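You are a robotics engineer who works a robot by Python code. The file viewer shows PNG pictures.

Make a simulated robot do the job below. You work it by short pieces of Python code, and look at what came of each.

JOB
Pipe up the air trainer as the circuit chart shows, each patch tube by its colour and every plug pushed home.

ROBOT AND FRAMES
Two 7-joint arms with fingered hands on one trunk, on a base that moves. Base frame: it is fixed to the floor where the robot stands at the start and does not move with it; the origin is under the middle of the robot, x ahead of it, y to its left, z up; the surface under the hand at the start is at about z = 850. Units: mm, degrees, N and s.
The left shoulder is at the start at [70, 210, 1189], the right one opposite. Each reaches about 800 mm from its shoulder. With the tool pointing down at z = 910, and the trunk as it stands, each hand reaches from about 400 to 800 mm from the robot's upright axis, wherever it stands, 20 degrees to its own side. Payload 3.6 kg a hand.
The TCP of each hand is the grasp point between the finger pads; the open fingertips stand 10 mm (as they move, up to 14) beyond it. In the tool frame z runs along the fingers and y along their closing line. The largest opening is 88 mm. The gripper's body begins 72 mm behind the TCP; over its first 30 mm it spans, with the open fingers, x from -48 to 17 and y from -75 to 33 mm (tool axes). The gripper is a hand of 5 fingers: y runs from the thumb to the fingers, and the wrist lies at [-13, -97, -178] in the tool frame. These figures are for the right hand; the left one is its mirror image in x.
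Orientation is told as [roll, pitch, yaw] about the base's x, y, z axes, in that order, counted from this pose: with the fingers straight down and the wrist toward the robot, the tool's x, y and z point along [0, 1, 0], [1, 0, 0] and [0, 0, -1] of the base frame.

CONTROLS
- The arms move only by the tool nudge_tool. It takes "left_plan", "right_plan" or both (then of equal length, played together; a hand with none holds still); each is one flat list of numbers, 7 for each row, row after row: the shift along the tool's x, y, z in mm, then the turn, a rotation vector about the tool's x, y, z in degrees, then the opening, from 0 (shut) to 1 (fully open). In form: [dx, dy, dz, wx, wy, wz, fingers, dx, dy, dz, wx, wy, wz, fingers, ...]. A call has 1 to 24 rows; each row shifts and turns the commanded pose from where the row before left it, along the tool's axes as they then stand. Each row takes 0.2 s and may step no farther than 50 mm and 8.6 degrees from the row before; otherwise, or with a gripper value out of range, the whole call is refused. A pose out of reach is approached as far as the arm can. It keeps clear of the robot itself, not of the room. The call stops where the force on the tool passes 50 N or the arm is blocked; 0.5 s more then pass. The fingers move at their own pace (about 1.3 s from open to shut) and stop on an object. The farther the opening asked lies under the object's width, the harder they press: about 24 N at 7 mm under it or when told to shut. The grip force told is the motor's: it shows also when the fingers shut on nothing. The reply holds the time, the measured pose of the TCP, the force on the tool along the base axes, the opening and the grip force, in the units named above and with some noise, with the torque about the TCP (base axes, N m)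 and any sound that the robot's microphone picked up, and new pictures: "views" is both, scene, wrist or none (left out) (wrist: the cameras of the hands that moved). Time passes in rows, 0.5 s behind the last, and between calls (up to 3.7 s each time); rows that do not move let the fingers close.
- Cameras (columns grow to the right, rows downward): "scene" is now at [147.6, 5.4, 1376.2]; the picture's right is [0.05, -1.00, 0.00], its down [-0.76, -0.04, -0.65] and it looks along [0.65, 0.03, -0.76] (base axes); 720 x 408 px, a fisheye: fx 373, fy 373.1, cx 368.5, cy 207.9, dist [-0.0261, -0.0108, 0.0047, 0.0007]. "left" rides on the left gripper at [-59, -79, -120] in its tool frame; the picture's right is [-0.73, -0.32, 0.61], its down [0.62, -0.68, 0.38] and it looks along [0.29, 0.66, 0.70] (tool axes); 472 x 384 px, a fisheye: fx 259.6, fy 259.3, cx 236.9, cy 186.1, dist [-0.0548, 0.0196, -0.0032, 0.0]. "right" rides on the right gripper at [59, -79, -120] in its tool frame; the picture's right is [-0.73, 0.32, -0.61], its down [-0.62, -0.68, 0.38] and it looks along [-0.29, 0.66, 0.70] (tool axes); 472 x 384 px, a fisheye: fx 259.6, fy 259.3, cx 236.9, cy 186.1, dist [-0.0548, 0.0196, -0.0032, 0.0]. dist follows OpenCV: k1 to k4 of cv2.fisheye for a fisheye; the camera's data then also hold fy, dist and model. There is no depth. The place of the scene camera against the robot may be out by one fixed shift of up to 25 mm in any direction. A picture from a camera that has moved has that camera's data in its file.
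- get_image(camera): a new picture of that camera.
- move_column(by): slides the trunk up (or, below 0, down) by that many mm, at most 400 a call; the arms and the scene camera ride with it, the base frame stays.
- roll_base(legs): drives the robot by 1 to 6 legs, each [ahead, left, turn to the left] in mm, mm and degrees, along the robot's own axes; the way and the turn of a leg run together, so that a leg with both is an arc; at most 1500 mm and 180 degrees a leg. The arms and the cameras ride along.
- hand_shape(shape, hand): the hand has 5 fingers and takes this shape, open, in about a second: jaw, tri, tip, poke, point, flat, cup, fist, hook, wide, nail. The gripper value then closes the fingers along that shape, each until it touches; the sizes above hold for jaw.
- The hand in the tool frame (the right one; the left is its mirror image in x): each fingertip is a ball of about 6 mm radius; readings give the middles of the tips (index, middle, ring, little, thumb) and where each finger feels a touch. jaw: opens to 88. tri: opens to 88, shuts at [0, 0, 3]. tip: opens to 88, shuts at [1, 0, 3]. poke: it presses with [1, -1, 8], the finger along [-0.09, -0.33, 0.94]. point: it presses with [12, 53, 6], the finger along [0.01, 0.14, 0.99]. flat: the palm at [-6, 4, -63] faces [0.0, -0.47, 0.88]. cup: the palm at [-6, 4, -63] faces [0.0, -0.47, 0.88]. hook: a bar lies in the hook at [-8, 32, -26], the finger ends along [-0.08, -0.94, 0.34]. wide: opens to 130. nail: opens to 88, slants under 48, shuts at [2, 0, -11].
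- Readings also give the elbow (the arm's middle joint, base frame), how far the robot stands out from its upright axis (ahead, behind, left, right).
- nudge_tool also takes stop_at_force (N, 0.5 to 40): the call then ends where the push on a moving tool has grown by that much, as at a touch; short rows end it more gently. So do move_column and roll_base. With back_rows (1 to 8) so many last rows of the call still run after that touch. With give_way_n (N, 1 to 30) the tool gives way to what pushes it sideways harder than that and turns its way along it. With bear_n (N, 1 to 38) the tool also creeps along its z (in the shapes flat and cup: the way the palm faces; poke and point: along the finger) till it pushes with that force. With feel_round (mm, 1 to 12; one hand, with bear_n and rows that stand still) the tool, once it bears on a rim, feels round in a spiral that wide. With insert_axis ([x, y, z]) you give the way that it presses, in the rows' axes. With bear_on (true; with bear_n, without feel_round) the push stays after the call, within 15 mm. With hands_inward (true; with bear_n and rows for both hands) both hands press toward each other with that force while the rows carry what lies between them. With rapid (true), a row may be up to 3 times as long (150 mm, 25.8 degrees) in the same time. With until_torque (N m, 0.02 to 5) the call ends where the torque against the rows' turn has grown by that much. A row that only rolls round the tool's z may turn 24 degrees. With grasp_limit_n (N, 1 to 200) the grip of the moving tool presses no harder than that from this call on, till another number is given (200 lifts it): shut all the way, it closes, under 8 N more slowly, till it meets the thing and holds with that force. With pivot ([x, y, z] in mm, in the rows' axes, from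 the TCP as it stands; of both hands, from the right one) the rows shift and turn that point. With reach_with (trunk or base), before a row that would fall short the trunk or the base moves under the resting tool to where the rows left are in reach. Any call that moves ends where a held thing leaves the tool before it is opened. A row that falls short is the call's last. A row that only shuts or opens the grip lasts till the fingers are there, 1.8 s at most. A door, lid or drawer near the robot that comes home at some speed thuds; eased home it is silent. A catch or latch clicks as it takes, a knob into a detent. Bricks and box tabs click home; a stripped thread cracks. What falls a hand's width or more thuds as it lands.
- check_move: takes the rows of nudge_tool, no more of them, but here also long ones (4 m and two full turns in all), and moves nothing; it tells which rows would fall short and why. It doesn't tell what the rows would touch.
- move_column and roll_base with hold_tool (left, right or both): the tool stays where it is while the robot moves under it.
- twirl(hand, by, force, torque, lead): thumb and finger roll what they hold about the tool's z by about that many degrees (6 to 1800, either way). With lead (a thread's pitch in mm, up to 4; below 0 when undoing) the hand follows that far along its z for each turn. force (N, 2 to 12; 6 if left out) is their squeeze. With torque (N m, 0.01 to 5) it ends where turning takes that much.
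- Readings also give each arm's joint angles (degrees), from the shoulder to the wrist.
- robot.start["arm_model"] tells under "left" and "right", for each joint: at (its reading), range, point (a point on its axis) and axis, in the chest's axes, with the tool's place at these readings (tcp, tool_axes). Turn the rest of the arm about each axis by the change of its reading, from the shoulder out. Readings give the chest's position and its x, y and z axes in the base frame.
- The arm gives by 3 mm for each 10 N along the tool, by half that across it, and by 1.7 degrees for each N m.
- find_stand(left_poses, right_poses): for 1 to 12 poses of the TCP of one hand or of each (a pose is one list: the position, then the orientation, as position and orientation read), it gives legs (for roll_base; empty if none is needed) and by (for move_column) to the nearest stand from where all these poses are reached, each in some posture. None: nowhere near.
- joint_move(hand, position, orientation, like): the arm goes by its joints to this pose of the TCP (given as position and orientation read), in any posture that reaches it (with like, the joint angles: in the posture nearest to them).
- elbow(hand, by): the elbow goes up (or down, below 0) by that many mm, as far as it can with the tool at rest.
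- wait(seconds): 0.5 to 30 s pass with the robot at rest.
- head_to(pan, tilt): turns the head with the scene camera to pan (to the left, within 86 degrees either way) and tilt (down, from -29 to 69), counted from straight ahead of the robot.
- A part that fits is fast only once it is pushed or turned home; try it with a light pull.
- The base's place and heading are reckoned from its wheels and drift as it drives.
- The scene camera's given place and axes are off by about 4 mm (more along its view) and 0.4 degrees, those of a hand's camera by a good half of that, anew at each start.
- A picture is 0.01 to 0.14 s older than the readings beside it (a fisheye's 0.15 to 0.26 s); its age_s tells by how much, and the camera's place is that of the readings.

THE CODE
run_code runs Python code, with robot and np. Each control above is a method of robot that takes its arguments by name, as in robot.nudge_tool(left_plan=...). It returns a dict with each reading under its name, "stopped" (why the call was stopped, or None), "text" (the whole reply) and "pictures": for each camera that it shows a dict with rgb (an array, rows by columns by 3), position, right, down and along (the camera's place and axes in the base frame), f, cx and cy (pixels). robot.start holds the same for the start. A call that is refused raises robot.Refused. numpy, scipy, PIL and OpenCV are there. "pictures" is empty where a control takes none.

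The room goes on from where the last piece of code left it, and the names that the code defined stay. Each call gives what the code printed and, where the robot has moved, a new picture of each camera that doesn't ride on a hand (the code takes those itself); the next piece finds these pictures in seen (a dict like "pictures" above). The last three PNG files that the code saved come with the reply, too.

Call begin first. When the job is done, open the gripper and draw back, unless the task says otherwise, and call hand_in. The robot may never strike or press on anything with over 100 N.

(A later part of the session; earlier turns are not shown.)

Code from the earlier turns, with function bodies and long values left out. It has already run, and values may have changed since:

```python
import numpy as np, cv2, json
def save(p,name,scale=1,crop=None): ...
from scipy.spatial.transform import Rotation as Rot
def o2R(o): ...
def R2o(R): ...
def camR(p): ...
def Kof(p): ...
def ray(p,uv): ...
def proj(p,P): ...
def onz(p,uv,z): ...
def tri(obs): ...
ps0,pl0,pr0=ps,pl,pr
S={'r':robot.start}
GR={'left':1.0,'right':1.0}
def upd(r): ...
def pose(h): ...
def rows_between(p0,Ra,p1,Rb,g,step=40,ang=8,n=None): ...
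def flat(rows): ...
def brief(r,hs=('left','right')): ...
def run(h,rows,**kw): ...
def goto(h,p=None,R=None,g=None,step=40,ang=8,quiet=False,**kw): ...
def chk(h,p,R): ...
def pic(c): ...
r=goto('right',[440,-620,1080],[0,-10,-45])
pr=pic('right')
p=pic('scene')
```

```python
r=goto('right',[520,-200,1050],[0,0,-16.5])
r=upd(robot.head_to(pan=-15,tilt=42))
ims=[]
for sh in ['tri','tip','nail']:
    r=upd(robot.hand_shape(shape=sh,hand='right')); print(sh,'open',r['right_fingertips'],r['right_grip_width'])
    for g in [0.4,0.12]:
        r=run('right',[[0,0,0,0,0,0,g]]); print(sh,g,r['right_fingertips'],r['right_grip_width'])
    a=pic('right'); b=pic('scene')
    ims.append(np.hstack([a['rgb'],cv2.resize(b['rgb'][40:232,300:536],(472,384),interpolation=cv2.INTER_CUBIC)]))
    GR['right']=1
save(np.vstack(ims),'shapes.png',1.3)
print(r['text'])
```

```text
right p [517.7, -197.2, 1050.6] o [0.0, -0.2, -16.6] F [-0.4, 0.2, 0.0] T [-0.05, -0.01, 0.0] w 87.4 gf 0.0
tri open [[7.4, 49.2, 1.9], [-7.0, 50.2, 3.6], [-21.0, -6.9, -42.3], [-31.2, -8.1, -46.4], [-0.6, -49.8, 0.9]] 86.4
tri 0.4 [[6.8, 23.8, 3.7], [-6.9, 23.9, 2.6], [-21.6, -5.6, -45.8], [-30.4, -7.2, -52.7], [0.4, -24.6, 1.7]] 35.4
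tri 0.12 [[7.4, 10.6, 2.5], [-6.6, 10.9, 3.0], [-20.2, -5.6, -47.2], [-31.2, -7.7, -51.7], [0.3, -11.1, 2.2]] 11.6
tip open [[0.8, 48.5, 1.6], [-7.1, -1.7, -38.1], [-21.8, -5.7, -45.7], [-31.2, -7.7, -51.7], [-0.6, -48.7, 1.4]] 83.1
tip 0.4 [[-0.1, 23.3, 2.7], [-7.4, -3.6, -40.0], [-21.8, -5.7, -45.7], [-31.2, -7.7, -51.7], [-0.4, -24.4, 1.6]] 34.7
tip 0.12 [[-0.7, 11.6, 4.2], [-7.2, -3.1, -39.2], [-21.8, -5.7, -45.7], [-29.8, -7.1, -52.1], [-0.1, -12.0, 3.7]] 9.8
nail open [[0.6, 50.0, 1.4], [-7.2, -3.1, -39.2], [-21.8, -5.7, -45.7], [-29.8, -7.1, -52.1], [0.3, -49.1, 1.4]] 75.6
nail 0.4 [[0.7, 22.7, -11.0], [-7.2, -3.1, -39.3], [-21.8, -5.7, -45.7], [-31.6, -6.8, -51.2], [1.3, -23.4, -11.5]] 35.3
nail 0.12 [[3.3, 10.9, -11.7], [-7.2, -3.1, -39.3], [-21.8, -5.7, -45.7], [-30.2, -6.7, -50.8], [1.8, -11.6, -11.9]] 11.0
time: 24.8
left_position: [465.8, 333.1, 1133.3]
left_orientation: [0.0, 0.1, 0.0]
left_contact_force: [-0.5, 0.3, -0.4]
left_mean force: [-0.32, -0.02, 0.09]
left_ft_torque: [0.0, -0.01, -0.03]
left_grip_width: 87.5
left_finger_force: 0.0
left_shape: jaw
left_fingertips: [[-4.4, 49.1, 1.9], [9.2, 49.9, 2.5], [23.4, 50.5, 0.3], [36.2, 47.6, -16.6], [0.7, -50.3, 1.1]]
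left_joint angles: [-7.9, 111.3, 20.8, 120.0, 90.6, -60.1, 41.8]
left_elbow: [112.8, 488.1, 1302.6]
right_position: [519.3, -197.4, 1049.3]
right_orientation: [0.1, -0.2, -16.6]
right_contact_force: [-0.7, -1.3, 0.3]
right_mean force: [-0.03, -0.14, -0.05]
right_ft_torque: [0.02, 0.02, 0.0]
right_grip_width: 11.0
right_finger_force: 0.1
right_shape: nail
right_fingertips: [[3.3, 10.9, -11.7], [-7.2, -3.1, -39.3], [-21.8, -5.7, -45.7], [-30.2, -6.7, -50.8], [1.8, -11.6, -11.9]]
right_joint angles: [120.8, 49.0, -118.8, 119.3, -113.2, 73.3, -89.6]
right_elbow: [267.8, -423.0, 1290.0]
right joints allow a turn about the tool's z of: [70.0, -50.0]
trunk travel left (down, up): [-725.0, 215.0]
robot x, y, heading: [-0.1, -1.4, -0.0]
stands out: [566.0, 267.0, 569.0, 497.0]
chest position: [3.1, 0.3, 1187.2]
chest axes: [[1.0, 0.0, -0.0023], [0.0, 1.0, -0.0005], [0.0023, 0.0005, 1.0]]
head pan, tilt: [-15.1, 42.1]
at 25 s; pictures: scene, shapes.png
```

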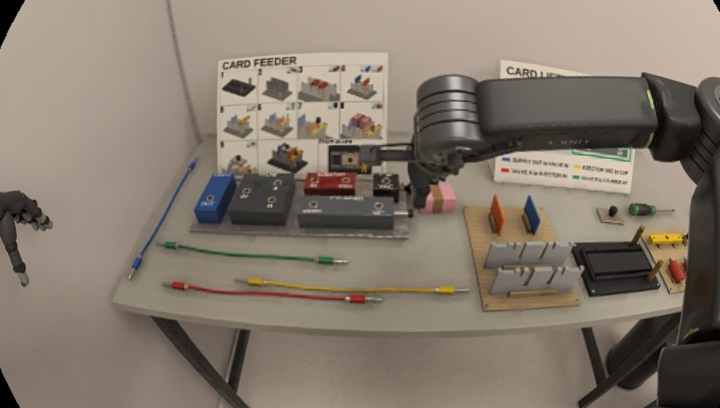

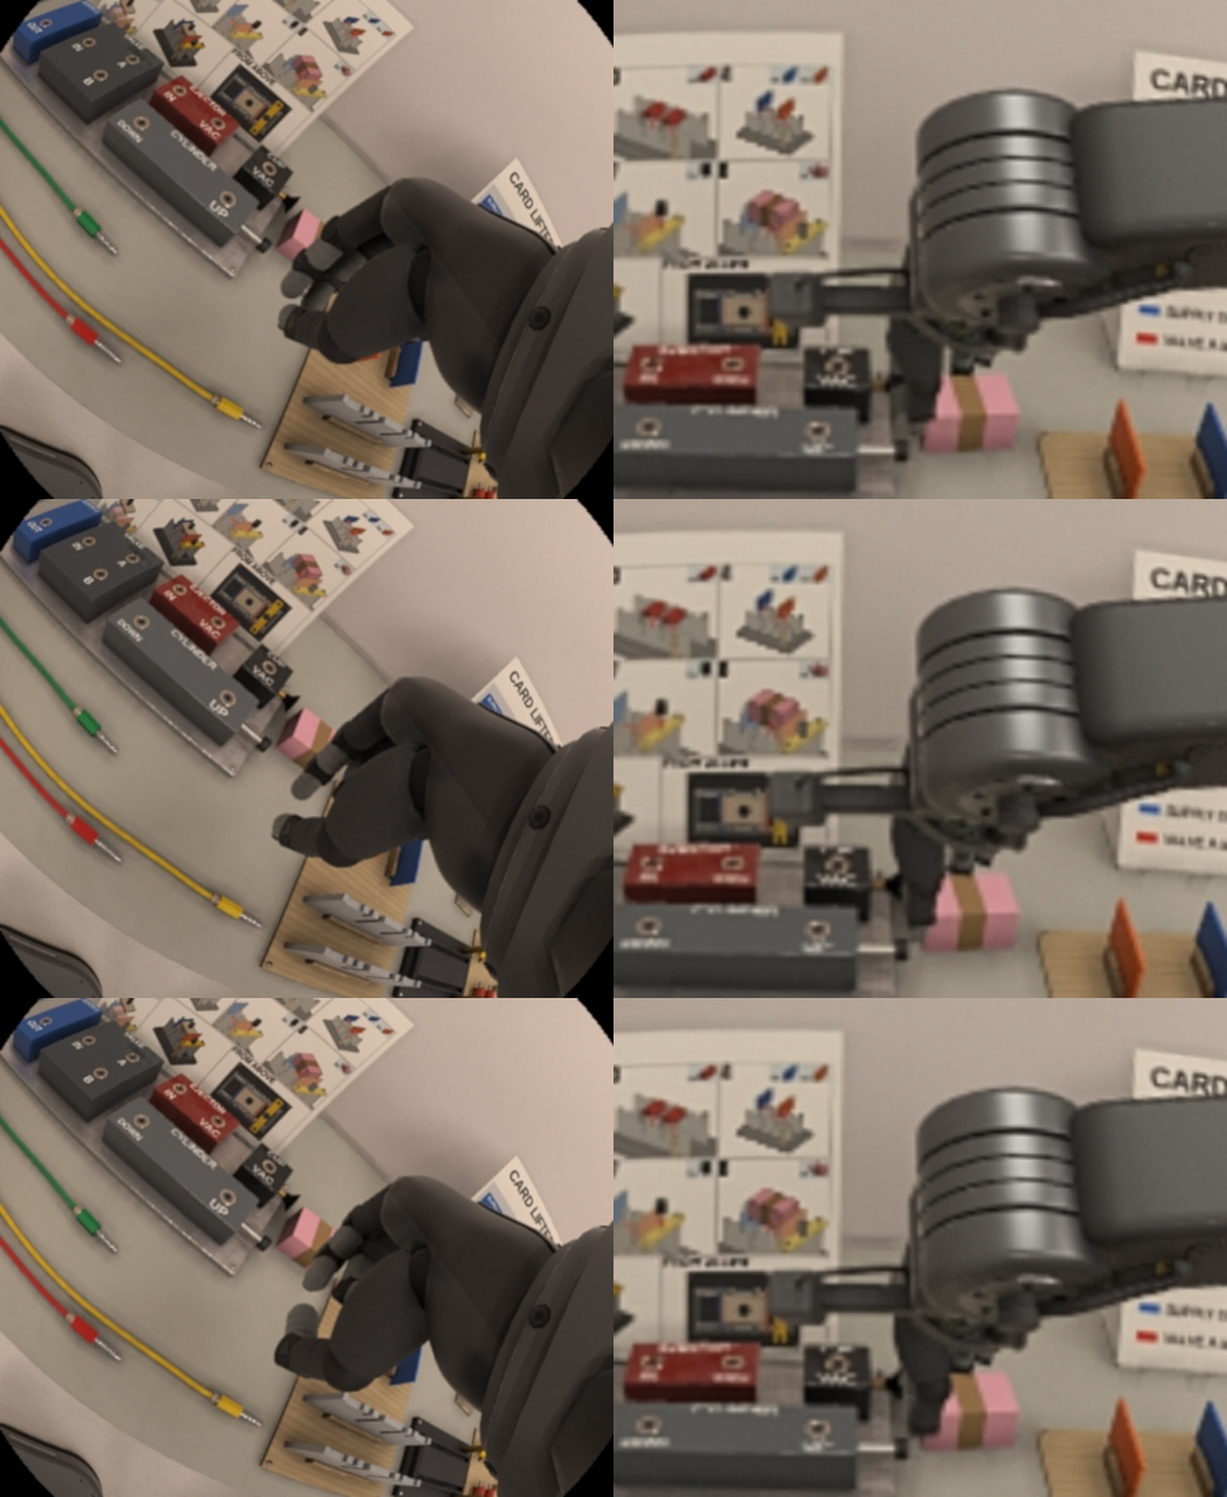

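```python
r=upd(robot.hand_shape(shape='tip',hand='right')); GR['right']=1
r=upd(robot.hand_shape(shape='tip',hand='left')); GR['left']=1
r=upd(robot.move_column(by=80))
r=goto('left',[480,200,1080],[0,0,-16.5],g=0.4)
print(r['left_elbow'],r['left_joint angles'],r['stands out'])
r=goto('right',[500,-200,1080],[0,0,-16.5],g=0.4)
r=upd(robot.head_to(pan=0,tilt=48))
ps=r['pictures']['scene']; pl=pic('left'); pr=pic('right')
save(ps,'s.png',2); save(pl,'l.png',2); save(pr,'r.png',2)
```

```text
left p [480.0, 199.0, 1079.7] o [0.0, 0.0, -16.2] F [-0.5, -0.5, 1.0] T [0.0, -0.04, -0.01] w 33.1 gf 0.0
[230.0, 439.2, 1401.9] [-42.8, 129.5, 30.8, 127.3, 61.2, -37.1, 70.9] [574.0, 267.0, 515.0, 497.0]
right p [499.3, -200.6, 1079.7] o [0.1, 0.2, -16.3] F [0.8, 0.5, 0.3] T [-0.01, -0.03, -0.01] w 40.0 gf 14.0
at 33 s; pictures: scene, s.png, l.png, r.png
```

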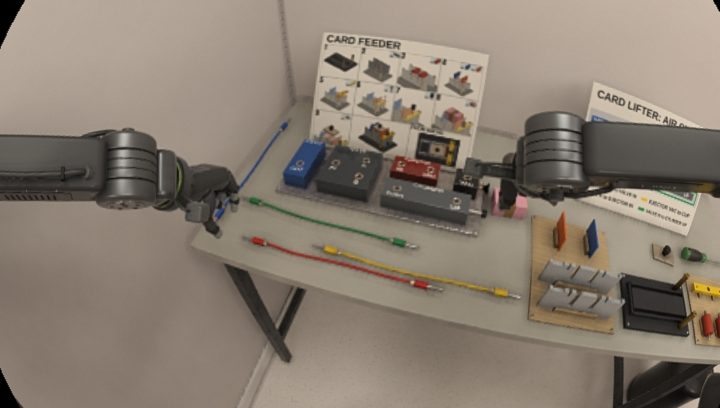

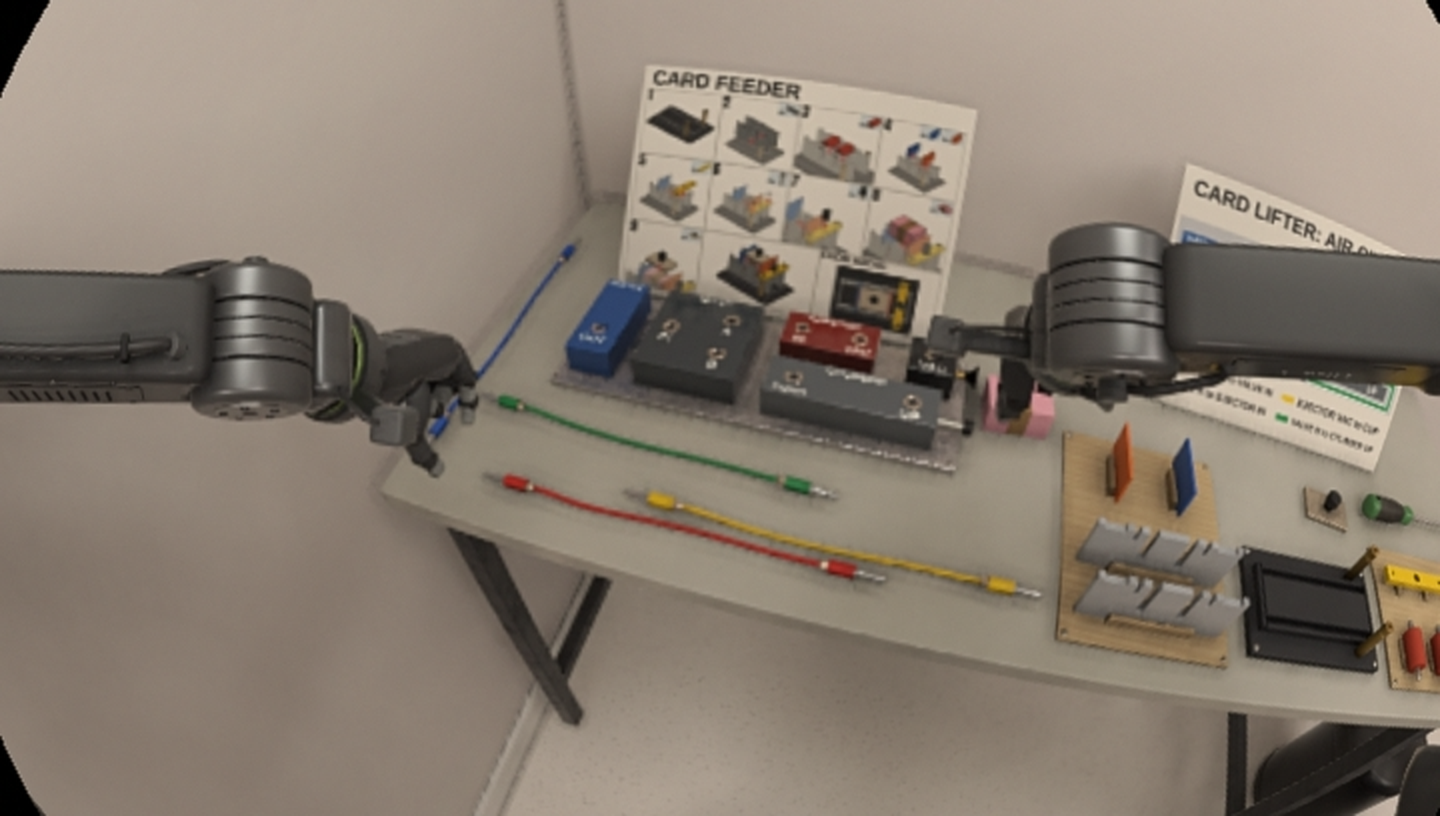

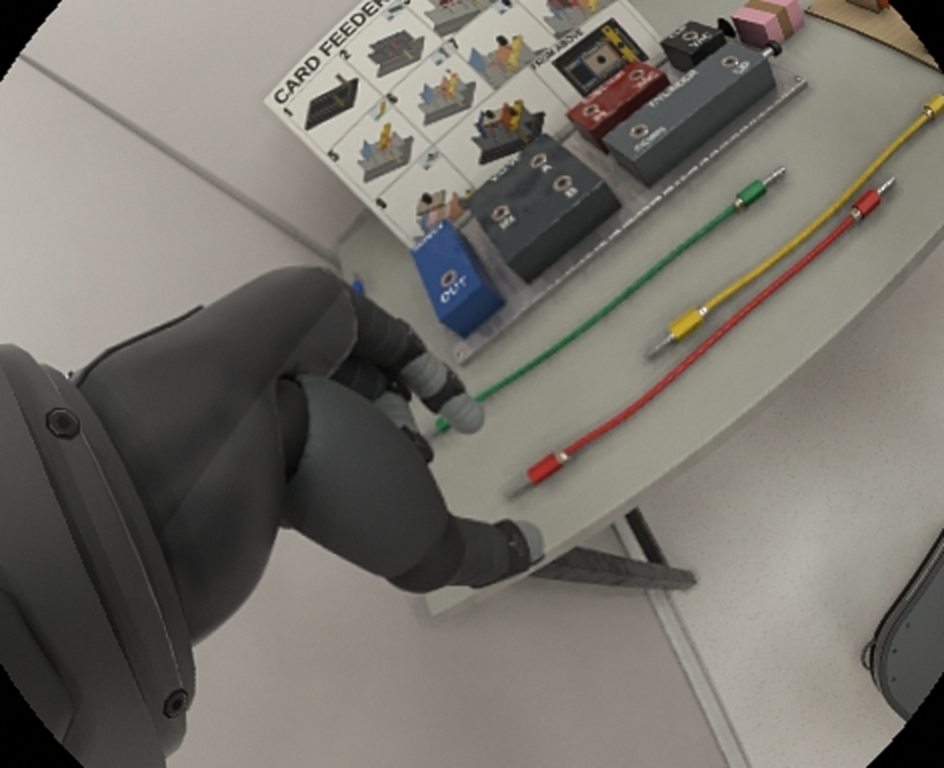

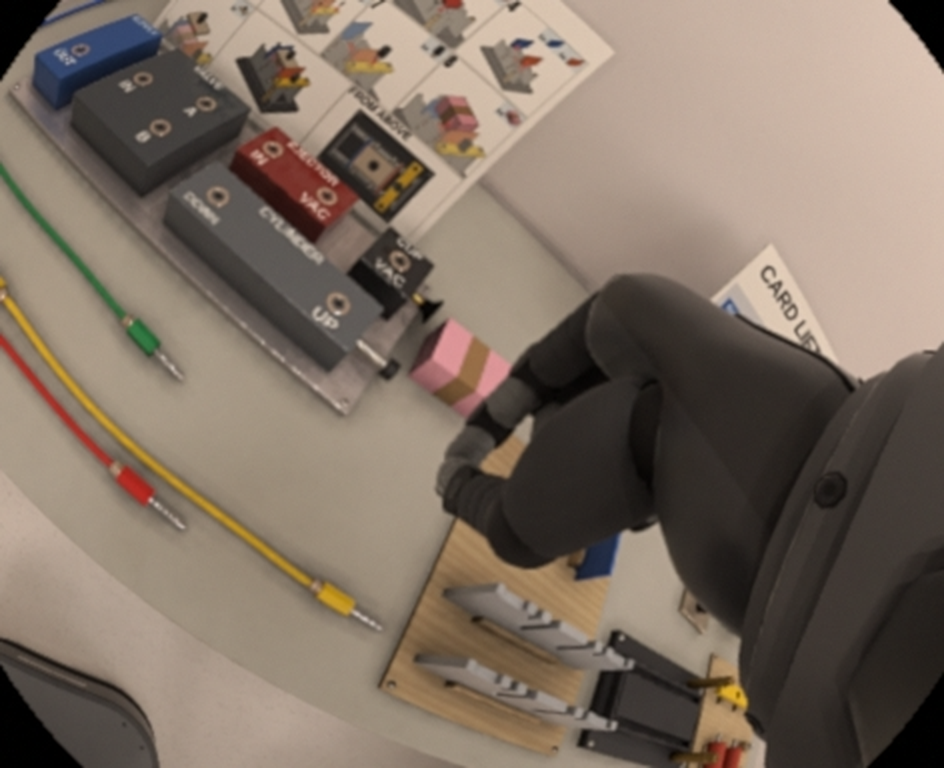

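```python
print(S['r']['text'])
r=run('right',[[0,0,0,0,0,0,1.0]]*3); print(r['right_fingertips'],r['right_grip_width'],r['right_finger_force'])
save(pic('right'),'r.png',2)
```

```text
time: 32.4
left_position: [480.1, 198.9, 1079.4]
left_orientation: [-0.1, -0.1, -16.2]
left_contact_force: [-0.6, 0.2, 0.2]
left_ft_torque: [0.02, -0.01, -0.01]
left_grip_width: 33.1
left_finger_force: 0.0
left_shape: tip
left_fingertips: [[-0.2, 23.9, 3.2], [6.3, -3.6, -39.7], [20.4, -5.6, -46.0], [30.8, -7.5, -52.8], [0.2, -23.6, 3.2]]
left_joint angles: [-42.9, 129.4, 30.8, 127.3, 61.1, -37.0, 70.9]
left_elbow: [230.0, 439.2, 1401.9]
right_position: [499.3, -200.4, 1079.7]
right_orientation: [0.0, 0.2, -16.3]
right_contact_force: [-0.8, 0.1, -0.7]
right_ft_torque: [0.0, -0.01, -0.03]
right_grip_width: 16.9
right_finger_force: 19.8
right_shape: tip
right_fingertips: [[2.2, 4.1, -0.9], [-7.2, -3.4, -46.8], [-21.2, -5.9, -53.5], [-29.9, -6.0, -57.6], [1.1, -3.3, -2.4]]
right_joint angles: [116.0, 50.6, -122.4, 124.1, -121.6, 71.6, -83.2]
right_elbow: [269.3, -432.7, 1347.9]
trunk travel left (down, up): [-805.0, 135.0]
robot x, y, heading: [-0.1, -1.4, -0.0]
stands out: [536.0, 267.0, 515.0, 504.0]
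chest position: [3.7, 0.7, 1268.0]
chest axes: [[1.0, 0.0, -0.0026], [0.0, 1.0, 0.0], [0.0026, 0.0, 1.0]]
head pan, tilt: [-0.1, 48.0]
[[0.3, 49.5, 2.7], [-7.6, -2.7, -39.6], [-20.6, -6.0, -47.1], [-31.6, -7.0, -52.9], [-0.2, -51.2, 0.3]] 87.5 0.0
at 35 s; pictures: scene, r.png
```

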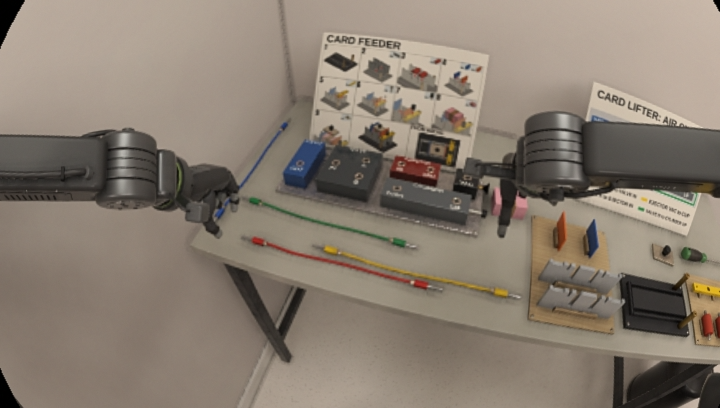

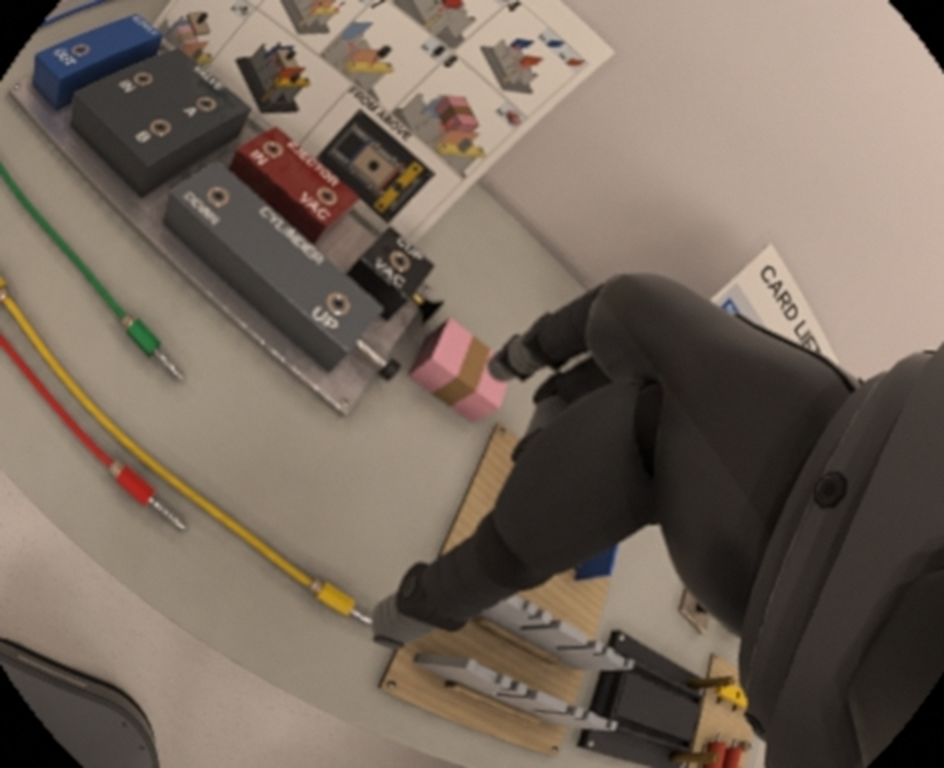

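```python
r=run('right',[[0,0,0,0,0,0,0.4]]); r=upd(robot.wait(seconds=1)); print(r['right_fingertips'],r['right_grip_width'],r['right_finger_force'])
L={'OUT':(450,279),'VIN':(501,211),'A':(540,159),'B':(565,183),'DOWN':(641,132),'UP':(730,62),'EIN':(592,107),'EVAC':(645,74),'CUP':(691,33),'gR':(752,193),'gRtip':(786,171),'rR':(868,202),'rRtip':(895,180),'plateR':(799,80),'plateL':(460,354)}
Rr={'OUT':(80,50),'VIN':(143,79),'A':(206,104),'B':(160,127),'DOWN':(218,197),'UP':(338,303),'EIN':(273,149),'EVAC':(327,196),'CUP':(400,261),'gR':(144,339),'gRtip':(183,379),'rR':(135,486),'rRtip':(186,528),'plateR':(344,403),'plateL':(16,88)}
P0={}
for k in L:
    X,e=tri([(pl,np.array(L[k])/2-0.25),(pr,np.array(Rr[k])/2-0.25)]); P0[k]=X; print(k,X,e)
d=P0['plateL']-P0['plateR']; print(np.degrees(np.arctan2(d[1],d[0]))-90)
```

```text
[[0.1, 23.5, 2.3], [-6.6, -2.6, -38.8], [-20.6, -6.0, -47.1], [-31.6, -7.0, -52.9], [-0.5, -24.4, 1.4]] 34.4 0.0
OUT [803.4 151.7 895.2] [array([0.6, 0.3]), array([ 0.3, -0.7])]
VIN [801.9  65.9 897.5] [array([0.9, 0.5]), array([ 0.5, -1.1])]
A [807.4  -5.2 897.7] [array([0.5, 0.3]), array([ 0.3, -0.7])]
B [754.5  12.3 896.4] [array([0.1, 0. ]), array([ 0. , -0.1])]
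DOWN [716.6 -70.5 894.7] [array([0.1, 0. ]), array([ 0. , -0.1])]
UP [ 677.8 -194.4  895.3] [array([-0., -0.]), array([-0. ,  0.1])]
EIN [792.  -86.1 900.4] [array([0.6, 0.3]), array([ 0.3, -0.7])]
EVAC [ 764.7 -150.3  901.3] [array([-1.2, -0.7]), array([-0.7,  1.6])]
CUP [ 744.3 -231.2  901.2] [array([0.3, 0.1]), array([ 0.1, -0.4])]
gR [604.1 -70.2 850.7] [array([0.4, 0.2]), array([ 0.1, -0.5])]
gRtip [ 589.8 -110.6  846.8] [array([-0.3, -0.1]), array([-0.1,  0.4])]
rR [ 502.5 -105.7  853.9] [array([-0.2, -0.1]), array([-0. ,  0.3])]
rRtip [ 490.7 -147.9  845.9] [array([-0.4, -0.1]), array([-0.1,  0.6])]
plateR [ 624.3 -234.1  854.6] [array([-0.1, -0.1]), array([-0. ,  0.2])]
plateL [764.7 204.6 855.7] [array([1.5, 0.8]), array([ 0.6, -1.7])]
-17.73903452197105
at 38 s; pictures: scene
```

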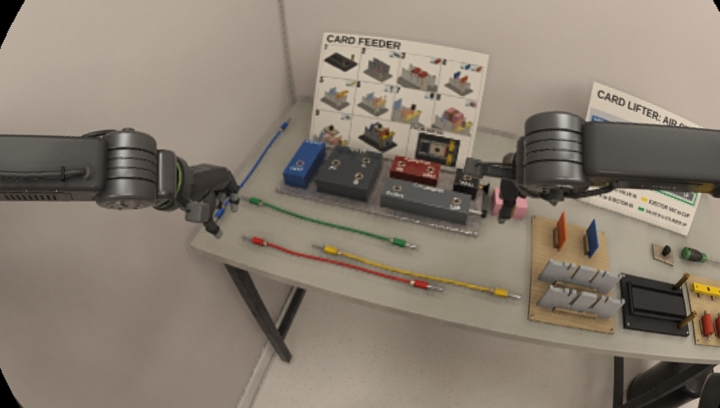

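```python
from scipy.optimize import least_squares
AM=robot.start['arm_model']
def fk(h,q):
    m=AM[h]; R=np.eye(3); t=np.zeros(3); pts=[]
    for i in range(7):
        a=np.array(m['axis'][i]); a/=np.linalg.norm(a); p=np.array(m['point'][i])
        pts.append(R@p+t)
        Ri=Rot.from_rotvec(a*np.radians(q[i]-m['at'][i])).as_matrix()
        t=t+R@(p-Ri@p); R=R@Ri
    return R@np.array(m['tcp'])+t,R@np.array(m['tool_axes']).T,np.array(pts)
for h in ['left','right']:
    p,R,pts=fk(h,S['r'][h+'_joint angles']); c=np.array(S['r']['chest position']); CA=np.array(S['r']['chest axes']).T
    print(CA@p+c,S['r'][h+'_position'],R2o(CA@R),CA@pts[3]+c)
    print(np.linalg.norm(pts[3]-pts[1]),np.linalg.norm(pts[5]-pts[3]))
def Rz(a): return Rot.from_euler('z',a,degrees=True).as_matrix()
rng=np.random.default_rng(0)
def ik(h,p,R,stand,n=6):
    # stand: x,y,heading,chest z ; returns best joint margin solution
    B=Rz(stand[2]); pc=B.T@(np.array(p)-[stand[0],stand[1],stand[3]]); Rc=B.T@R
    lo,hi=np.array(AM[h]['range']).T; mid=(lo+hi)/2
    def res(q):
        a,b,_=fk(h,q)
        m=np.minimum(q-lo,hi-q)
        return np.r_[a-pc,np.degrees(Rot.from_matrix(b.T@Rc).as_rotvec())*3,0.02*np.maximum(0,35-m)]
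    best=None
    seeds=[[60,35,-40,90,-60,30,-60],[100,45,-110,110,-110,60,-90],[30,20,0,80,0,0,0]] if h=='right' else [[60,35,40,90,60,-30,60],[100,45,110,110,110,-60,90],[30,20,0,80,0,0,0],[-8,111,20,120,90,-60,42]]
    for s in seeds[:n]:
        o=least_squares(res,np.clip(s,lo+1,hi-1),bounds=(lo,hi),max_nfev=60)
        if best is None or o.cost<best.cost: best=o
    q=best.x; e=np.linalg.norm(res(q)[:6])
    return q,e,np.minimum(q-lo,hi-q).min(),B@fk(h,q)[2][3]+[stand[0],stand[1],stand[3]]
TY=-17.5
def T2B(u,v,z=0): return Rz(TY)@np.array([u,v,z])
def B2T(p): return Rz(-TY)@np.array(p)
for k in P0: print(k,B2T(P0[k]))
for k,uv in dict(gL=(509,402),rL=(516,483),yL=(659,500),yR=(1001,585),bN=(440,428),bF=(569,252),gR=(797,486),rR=(840,569),postBL=(618,290),postBR=(938,345),tFL=(383,490),tBL=(592,205)).items():
    print(k,B2T(onz(ps,np.array(uv)/2,852)))
```

```text
[ 477.2  198.3 1080. ] [480.1, 199.0, 1079.4] [ -0.   -0.2 -16.4] [ 229.6  437.5 1402.5]
308.19725018865597 292.68476252726623
[ 497.5 -200.6 1080.3] [499.3, -200.4, 1079.7] [  0.1   0.2 -16.2] [ 269.7 -432.1 1347.4]
308.11616889030796 292.67827441364875
OUT [720.6 386.3 895.2]
VIN [745.  304.  897.5]
A [771.6 237.8 897.7]
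B [715.9 238.6 896.4]
DOWN [704.6 148.3 894.7]
UP [704.9  18.4 895.3]
EIN [781.3 156.  900.4]
EVAC [774.5  86.6 901.3]
CUP [779.4   3.3 901.2]
gR [597.3 114.7 850.7]
gRtip [595.7  71.9 846.8]
rR [511.   50.3 853.9]
rRtip [512.4   6.5 845.9]
plateR [665.8 -35.6 854.6]
plateL [667.8 425.1 855.7]
gL [604.1 465.1 852. ]
rL [503.3 400.3 852. ]
yL [531.2 248.8 852. ]
yR [530.4 -98.7 852. ]
bN [542.9 526.3 852. ]
bF [889.6 530.6 852. ]
gR [589.6 121.8 852. ]
rR [507.  58. 852.]
postBL [827.8 424.7 852. ]
postBR [848.8   6.9 852. ]
tFL [443.1 543.9 852. ]
tBL [1014.3  554.9  852. ]
at 38 s; pictures: none, as the robot has not moved
```

```python
def unit(v): v=np.array(v,float); return v/np.linalg.norm(v)
UPV=np.array([0,0,1.])
def dtool(h,a): return np.array([(-1 if h=='right' else 1)*np.cos(np.radians(a)),0,np.sin(np.radians(a))])
def pickR(h,d,a):
    d=unit(d); w=unit(-UPV-(-UPV@d)*d)  # down, perpendicular to plug
    z=np.sin(np.radians(a))*d+np.cos(np.radians(a))*w
    x=(-np.cos(np.radians(a))*d+np.sin(np.radians(a))*w)*(1 if h=='right' else -1)
    return np.array([x,np.cross(z,x),z]).T
def insR(h,az,a):
    # az: table azimuth of the horizontal part of tool z
    w=T2B(np.cos(np.radians(az)),np.sin(np.radians(az))); d=-UPV
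    z=np.sin(np.radians(a))*d+np.cos(np.radians(a))*w
    x=(-np.cos(np.radians(a))*d+np.sin(np.radians(a))*w)*(1 if h=='right' else -1)
    return np.array([x,np.cross(z,x),z]).T
SK=dict(OUT=(720,386),VIN=(745,304),A=(772,238),B=(716,238),UP=(705,18),EIN=(780,156),EVAC=(777,86),CUP=(779,3))
tests=[('right',k,T2B(*uv,853),pickR('right',T2B(0,-1),48)) for k,uv in dict(rR=(511,50),gR=(597,115),yR=(530,-99)).items()]
tests+=[('left',k,T2B(*uv,853),pickR('left',T2B(0,1),48)) for k,uv in dict(rL=(503,400),gL=(604,465),yL=(531,249)).items()]
tests+=[('right',k,T2B(*SK[k],915),insR('right',60,48)) for k in ['EIN','CUP','UP','VIN']]
tests+=[('left',k,T2B(*SK[k],915),insR('left',-60,48)) for k in ['A','EVAC','B','OUT']]
for st in [(130,0,0,1230),(170,20,8,1230),(170,20,8,1300)]:
    b=T2B(st[0],st[1]); stand=(b[0],b[1],TY+st[2],st[3]); print(st)
    for h,k,p,R in tests:
        q,e,m,el=ik(h,p,R,stand,2); print(' ',h,k,np.round(q),'err %.1f marg %.0f'%(e,m),B2T(el))
```

```text
(130, 0, 0, 1230)
  right rR [ -9. -23. -46.  89. -79. -81.  20.] err 36.7 marg 0 [175.6 -72.  956.2]
  right gR [  83.  -23. -129.   65. -118.   81.  -98.] err 56.6 marg 0 [ 466.8  -70.7 1181.1]
  right yR [-12. -22. -28. 103. -77. -75.   5.] err 0.0 marg 1 [163.5 -85.4 951. ]
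  left rL [-18.  -5.  17. 124. 152.  55. 151.] err 0.0 marg 12 [131.3 189.7 930.1]
  left gL [  4.   0.  24. 103. 157.  52. 143.] err 0.0 marg 7 [245.6 221.8 926.4]
  left yL [-16. -18.  -5. 119. 122.  59. 165.] err 0.0 marg 5 [144.3 112.1 942.8]
  right EIN [  79.  -11. -117.   51. -146.   45.  -32.] err 0.0 marg 12 [ 486.  -127.9 1162.8]
  right CUP [  83.   17. -116.   79. -158.   44.  -28.] err 0.0 marg 6 [ 494.1 -276.2 1180.3]
  right UP [  86.   18. -121.   97. -163.   57.  -16.] err 0.0 marg 1 [ 494.5 -283.8 1195.4]
  right VIN [  65.  -23.  -94.   40. -164.   45.  -44.] err 47.6 marg 0 [ 442.8  -64.6 1116.1]
  left A [ 24.  26. -13.  86.  31. -51.  54.] err 0.0 marg 30 [337.9 337.  987.9]
  left EVAC [ 31.  16. -31.  86.  11. -54.  78.] err 0.0 marg 27 [371.6 278.  986. ]
  left B [ 15.  36. -17. 100.  31. -50.  67.] err 0.0 marg 31 [290.5 382.3 993.2]
  left OUT [ 14.  42.  -2.  84.  58. -47.  37.] err 0.0 marg 34 [ 281.8  415.7 1017.9]
(170, 20, 8, 1230)
  right rR [-20. -23. -40.  99. -87. -81.  20.] err 27.0 marg 0 [176.4 -53.7 963.7]
  right gR [  93.  -23. -140.   78. -101.   81.  -84.] err 38.7 marg 0 [ 519.9   -5.8 1222.8]
  right yR [-24. -19. -23. 117. -78. -74.   5.] err 0.0 marg 4 [161.6 -82.2 957.2]
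  left rL [-22.   4.   0. 127. -34. -60. -17.] err 0.0 marg 17 [118.8 245.4 935.4]
  left gL [ -1.   7.   6. 107. -26. -58. -24.] err 0.0 marg 23 [226.9 278.  925.7]
  left yL [-18.  -9. -22. 119. -61. -68.  -7.] err 0.0 marg 13 [148.  166.8 936.2]
  right EIN [  85.    7. -120.   80. -154.   58.  -17.] err 0.0 marg 10 [ 569.8 -149.7 1189.6]
  right CUP [  97.   26. -137.  100. -164.   51.   -3.] err 2.1 marg 0 [ 563.9 -256.4 1244.9]
  right UP [ 104.   17. -147.  114. -164.   62.   13.] err 3.9 marg 0 [ 568.4 -212.4 1278.4]
  right VIN [  79.  -21. -119.   49. -143.   57.  -24.] err 0.0 marg 2 [ 514.3  -11.1 1161.7]
  left A [ 28.  26. -29.  90.  28. -50.  65.] err 0.0 marg 31 [345.  377.2 993.3]
  left EVAC [ 33.  11. -42.  88.   8. -56.  83.] err 0.0 marg 25 [383.6 299.4 985.6]
  left B [ 20.  33. -29. 104.  25. -52.  73.] err 0.0 marg 29 [298.9 404.9 989.1]
  left OUT [ 18.  39. -12.  90.  52. -47.  43.] err 0.0 marg 34 [ 280.9  438.  1009.2]
(170, 20, 8, 1300)
  right rR [-15. -23. -36.  84. -85. -81.  31.] err 16.1 marg 0 [ 200.5  -52.  1027.6]
  right gR [  7. -23. -38.  66. -70. -81.  35.] err 38.5 marg 0 [ 301.2  -36.8 1029.6]
  right yR [-22. -15. -21. 104. -77. -71.  18.] err 0.0 marg 8 [ 171.5 -101.7 1017.5]
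  left rL [-22.   8.  -3. 113. -41. -52.  -2.] err 0.0 marg 29 [ 114.9  264.4 1007.8]
  left gL [ -2.  10.   1.  94. -31. -49. -10.] err 0.0 marg 32 [218.6 294.8 998.1]
  left yL [-17.  -5. -22. 106. -63. -63.   7.] err 0.0 marg 18 [ 149.4  189.8 1001.4]
  right EIN [  77.    3. -124.   69. -160.   53.  -12.] err 0.0 marg 4 [ 557.3 -128.6 1214.3]
  right CUP [  92.   15. -147.   89. -164.   48.    9.] err 12.8 marg 0 [ 573.  -201.4 1289.5]
  right UP [  93.   13. -147.  104. -164.   62.   13.] err 15.0 marg 0 [ 573.7 -190.3 1293.2]
  right VIN [  61.  -23. -105.   32. -164.   50.  -31.] err 5.0 marg 0 [ 477.    -2.9 1162.2]
  left A [ 21.  12. -14.  80.  25. -44.  45.] err 0.0 marg 35 [ 331.6  311.6 1028.6]
  left EVAC [ 28.   7. -40.  77.   3. -44.  81.] err 0.0 marg 30 [ 366.4  278.2 1039.8]
  left B [ 11.  18. -16.  94.  24. -46.  53.] err 0.0 marg 35 [ 278.1  335.7 1017.4]
  left OUT [ 15.  26.  -2.  80.  51. -46.  25.] err 0.0 marg 35 [ 286.8  382.9 1041.1]
at 38 s; pictures: none, as the robot has not moved
```

```python
MIR=np.array([1,1,-1,1,-1,-1,-1])
def ik(h,p,R,stand,seeds=None):
    B=Rz(stand[2]); pc=B.T@(np.array(p)-[stand[0],stand[1],stand[3]]); Rc=B.T@R
    lo,hi=np.array(AM[h]['range']).T
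    def res(q):
        a,b,_=fk(h,q); m=np.minimum(q-lo,hi-q)
        return np.r_[a-pc,np.degrees(Rot.from_matrix(b.T@Rc).as_rotvec())*3,0.02*np.maximum(0,35-m)]
    best=None
    if seeds is None:
        seeds=np.array([[20,25,-15,85,30,-50,55],[-10,5,0,100,-30,-55,-10]],float)
        if h=='right': seeds=seeds*MIR
    for s in seeds:
        o=least_squares(res,np.clip(s,lo+1,hi-1),bounds=(lo,hi),max_nfev=40)
        if best is None or o.cost<best.cost: best=o
    q=best.x; e=np.linalg.norm(res(q)[:6])
    return q,e,np.minimum(q-lo,hi-q).min(),B@fk(h,q)[2][3]+[stand[0],stand[1],stand[3]]
for st in [(120,130,0,1280),(130,150,5,1330)]:
    b=T2B(st[0],st[1]); stand=(b[0],b[1],TY+st[2],st[3]); print(st)
    for h,k,p,R in tests:
        q,e,m,el=ik(h,p,R,stand); print(' ',h,k,np.round(q),'err %.1f marg %.0f'%(e,m),B2T(el))
r=upd(robot.head_to(pan=20,tilt=69)); save(r['pictures']['scene'],'s.png',2)
```

```text
(120, 130, 0, 1280)
  right rR [ -10.  -18.  -31.   93.  104.   78. -164.] err 0.0 marg 3 [161.9  25.6 992.3]
  right gR [  12.  -23.  -32.   66.  110.   81. -155.] err 4.7 marg 0 [ 268.6   53.  1015.1]
  right yR [-13.  -9. -12. 107. -61. -64.   2.] err 0.0 marg 14 [145.  -27.4 979.7]
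  left rL [-19.  -3. -10. 114. -55. -63.   1.] err 0.0 marg 18 [116.8 320.4 981. ]
  left gL [ -0.   2.  -2.  98. -43. -59.  -5.] err 0.0 marg 22 [214.7 351.  973.8]
  left yL [-10. -17. -24.  96. -73. -72.  12.] err 0.0 marg 6 [165.1 240.2 989.5]
  right EIN [ 31.  -7. -24.  65.  -9. -45.  76.] err 0.1 marg 16 [ 366.   -29.2 1034.8]
  right CUP [ 25.   6. -12.  77.  12. -46.  55.] err 0.0 marg 29 [ 343.1 -108.5 1015.9]
  right UP [ 11.   5. -11.  96.   7. -53.  57.] err 0.0 marg 28 [ 274.6 -101.1  985.4]
  right VIN [ 42. -19. -47.  45. -21. -46. 108.] err 0.0 marg 4 [ 389.9   38.9 1081.7]
  left A [ 30.  18. -33.  78.  13. -44.  78.] err 0.0 marg 37 [ 356.5  419.8 1036. ]
  left EVAC [ 48.   7. -65.  64.   3. -47. 112.] err 0.0 marg 30 [ 422.9  352.1 1082.5]
  left B [ 22.  24. -35.  93.   8. -49.  86.] err 0.0 marg 32 [ 316.9  450.6 1024.1]
  left OUT [ 14.  28. -10.  89.  33. -45.  52.] err 0.0 marg 36 [ 281.2  478.4 1022.1]
(130, 150, 5, 1330)
  right rR [ -13.  -14.  -24.   91.  104.   73. -156.] err 0.0 marg 8 [ 166.2   28.6 1037.6]
  right gR [   9.  -19.  -26.   64.  108.   78. -149.] err 0.0 marg 3 [ 275.3   65.4 1052.8]
  right yR [-17.  -5.  -6. 103. -61. -58.  11.] err 0.1 marg 18 [ 149.6  -29.4 1030.2]
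  left rL [-16.  -2. -18. 101. -61. -60.  12.] err 0.0 marg 21 [ 124.5  340.8 1028. ]
  left gL [  3.   3. -13.  85. -49. -57.   9.] err 0.0 marg 24 [ 220.1  378.  1025.4]
  left yL [ -6. -17. -30.  80. -76. -71.  23.] err 0.0 marg 6 [ 181.5  260.9 1040.2]
  right EIN [ 22.  -8.  -9.  68. -11. -38.  65.] err 0.0 marg 15 [ 353.1    7.2 1061.6]
  right CUP [ 18.  12.  -8.  76.  16. -39.  54.] err 0.0 marg 35 [ 341.8 -103.1 1053.5]
  right UP [  4.  12.  -8.  94.  10. -43.  60.] err 0.0 marg 35 [ 271.5 -109.3 1032.2]
  right VIN [ 30. -17. -30.  51. -33. -40. 101.] err 0.0 marg 6 [ 372.3   61.2 1091.7]
  left A [ 34.  12. -45.  65.   8. -35.  86.] err 0.0 marg 35 [ 363.   422.8 1090.6]
  left EVAC [ 50.  -6. -76.  43.  -0. -35. 122.] err 0.0 marg 17 [ 420.3  325.5 1143.2]
  left B [ 22.  14. -38.  82.   2. -41.  83.] err 0.0 marg 37 [ 306.3  430.7 1058. ]
  left OUT [ 17.  21. -18.  80.  30. -37.  50.] err 0.0 marg 44 [ 281.5  476.3 1062.4]
at 39 s; pictures: scene, s.png
```

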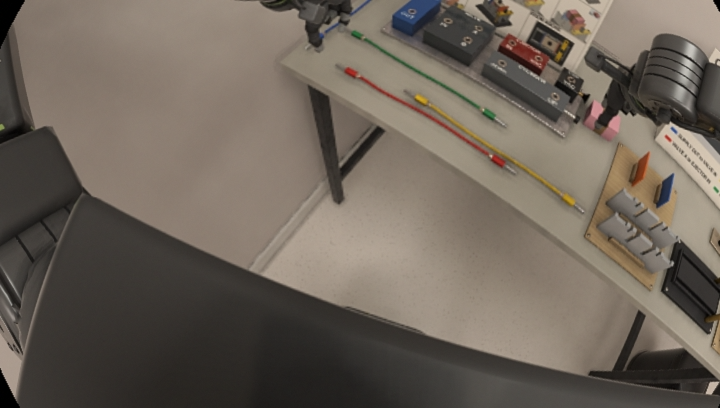

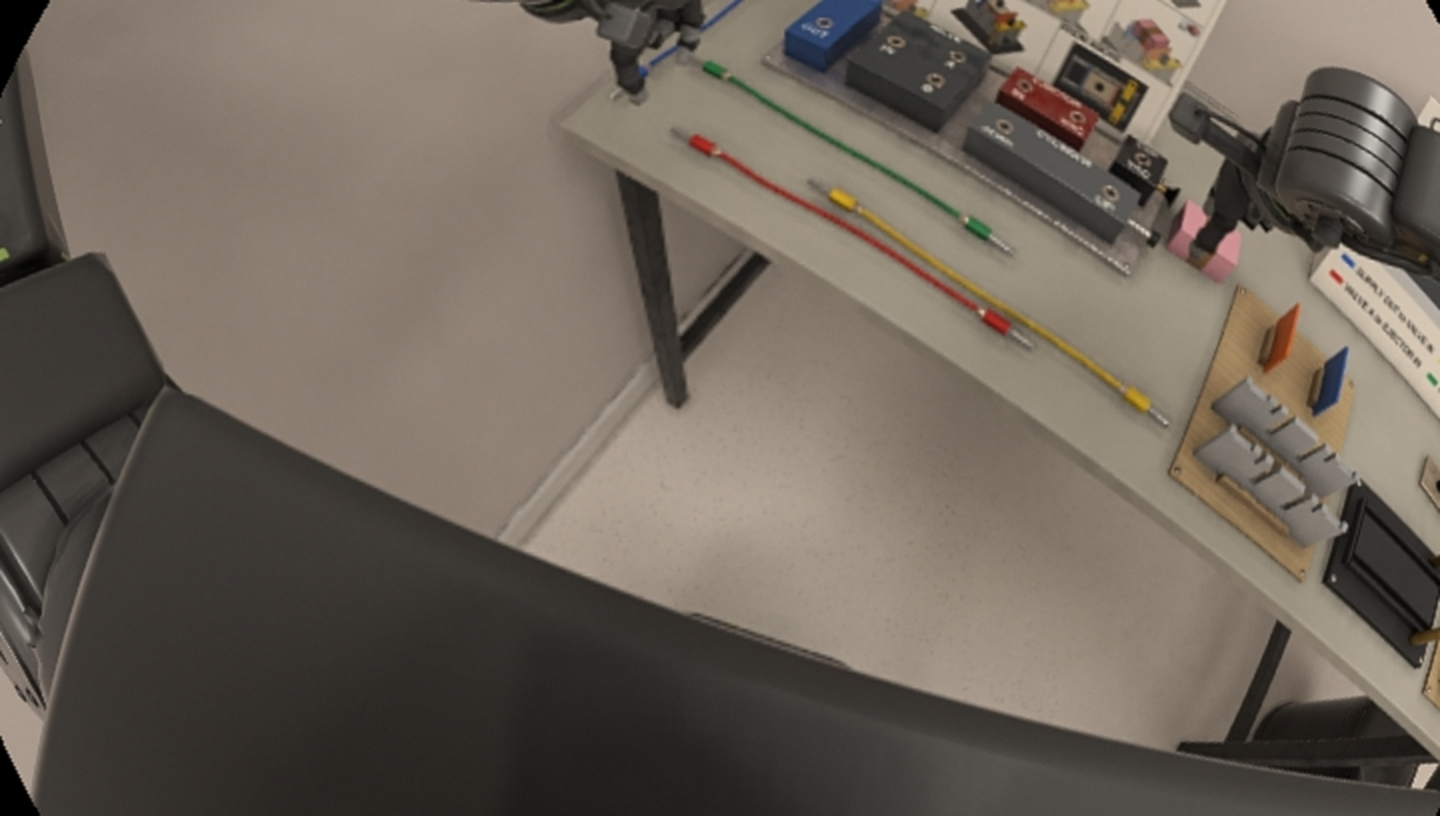

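```python
r=upd(robot.head_to(pan=-80,tilt=45)); pa=r['pictures']['scene']; save(pa,'a.png',1.5)
r=upd(robot.head_to(pan=60,tilt=60)); pb=r['pictures']['scene']; save(pb,'b.png',1.5)
r=upd(robot.head_to(pan=0,tilt=45))
```

```text
at 45 s; pictures: scene, a.png, b.png
```

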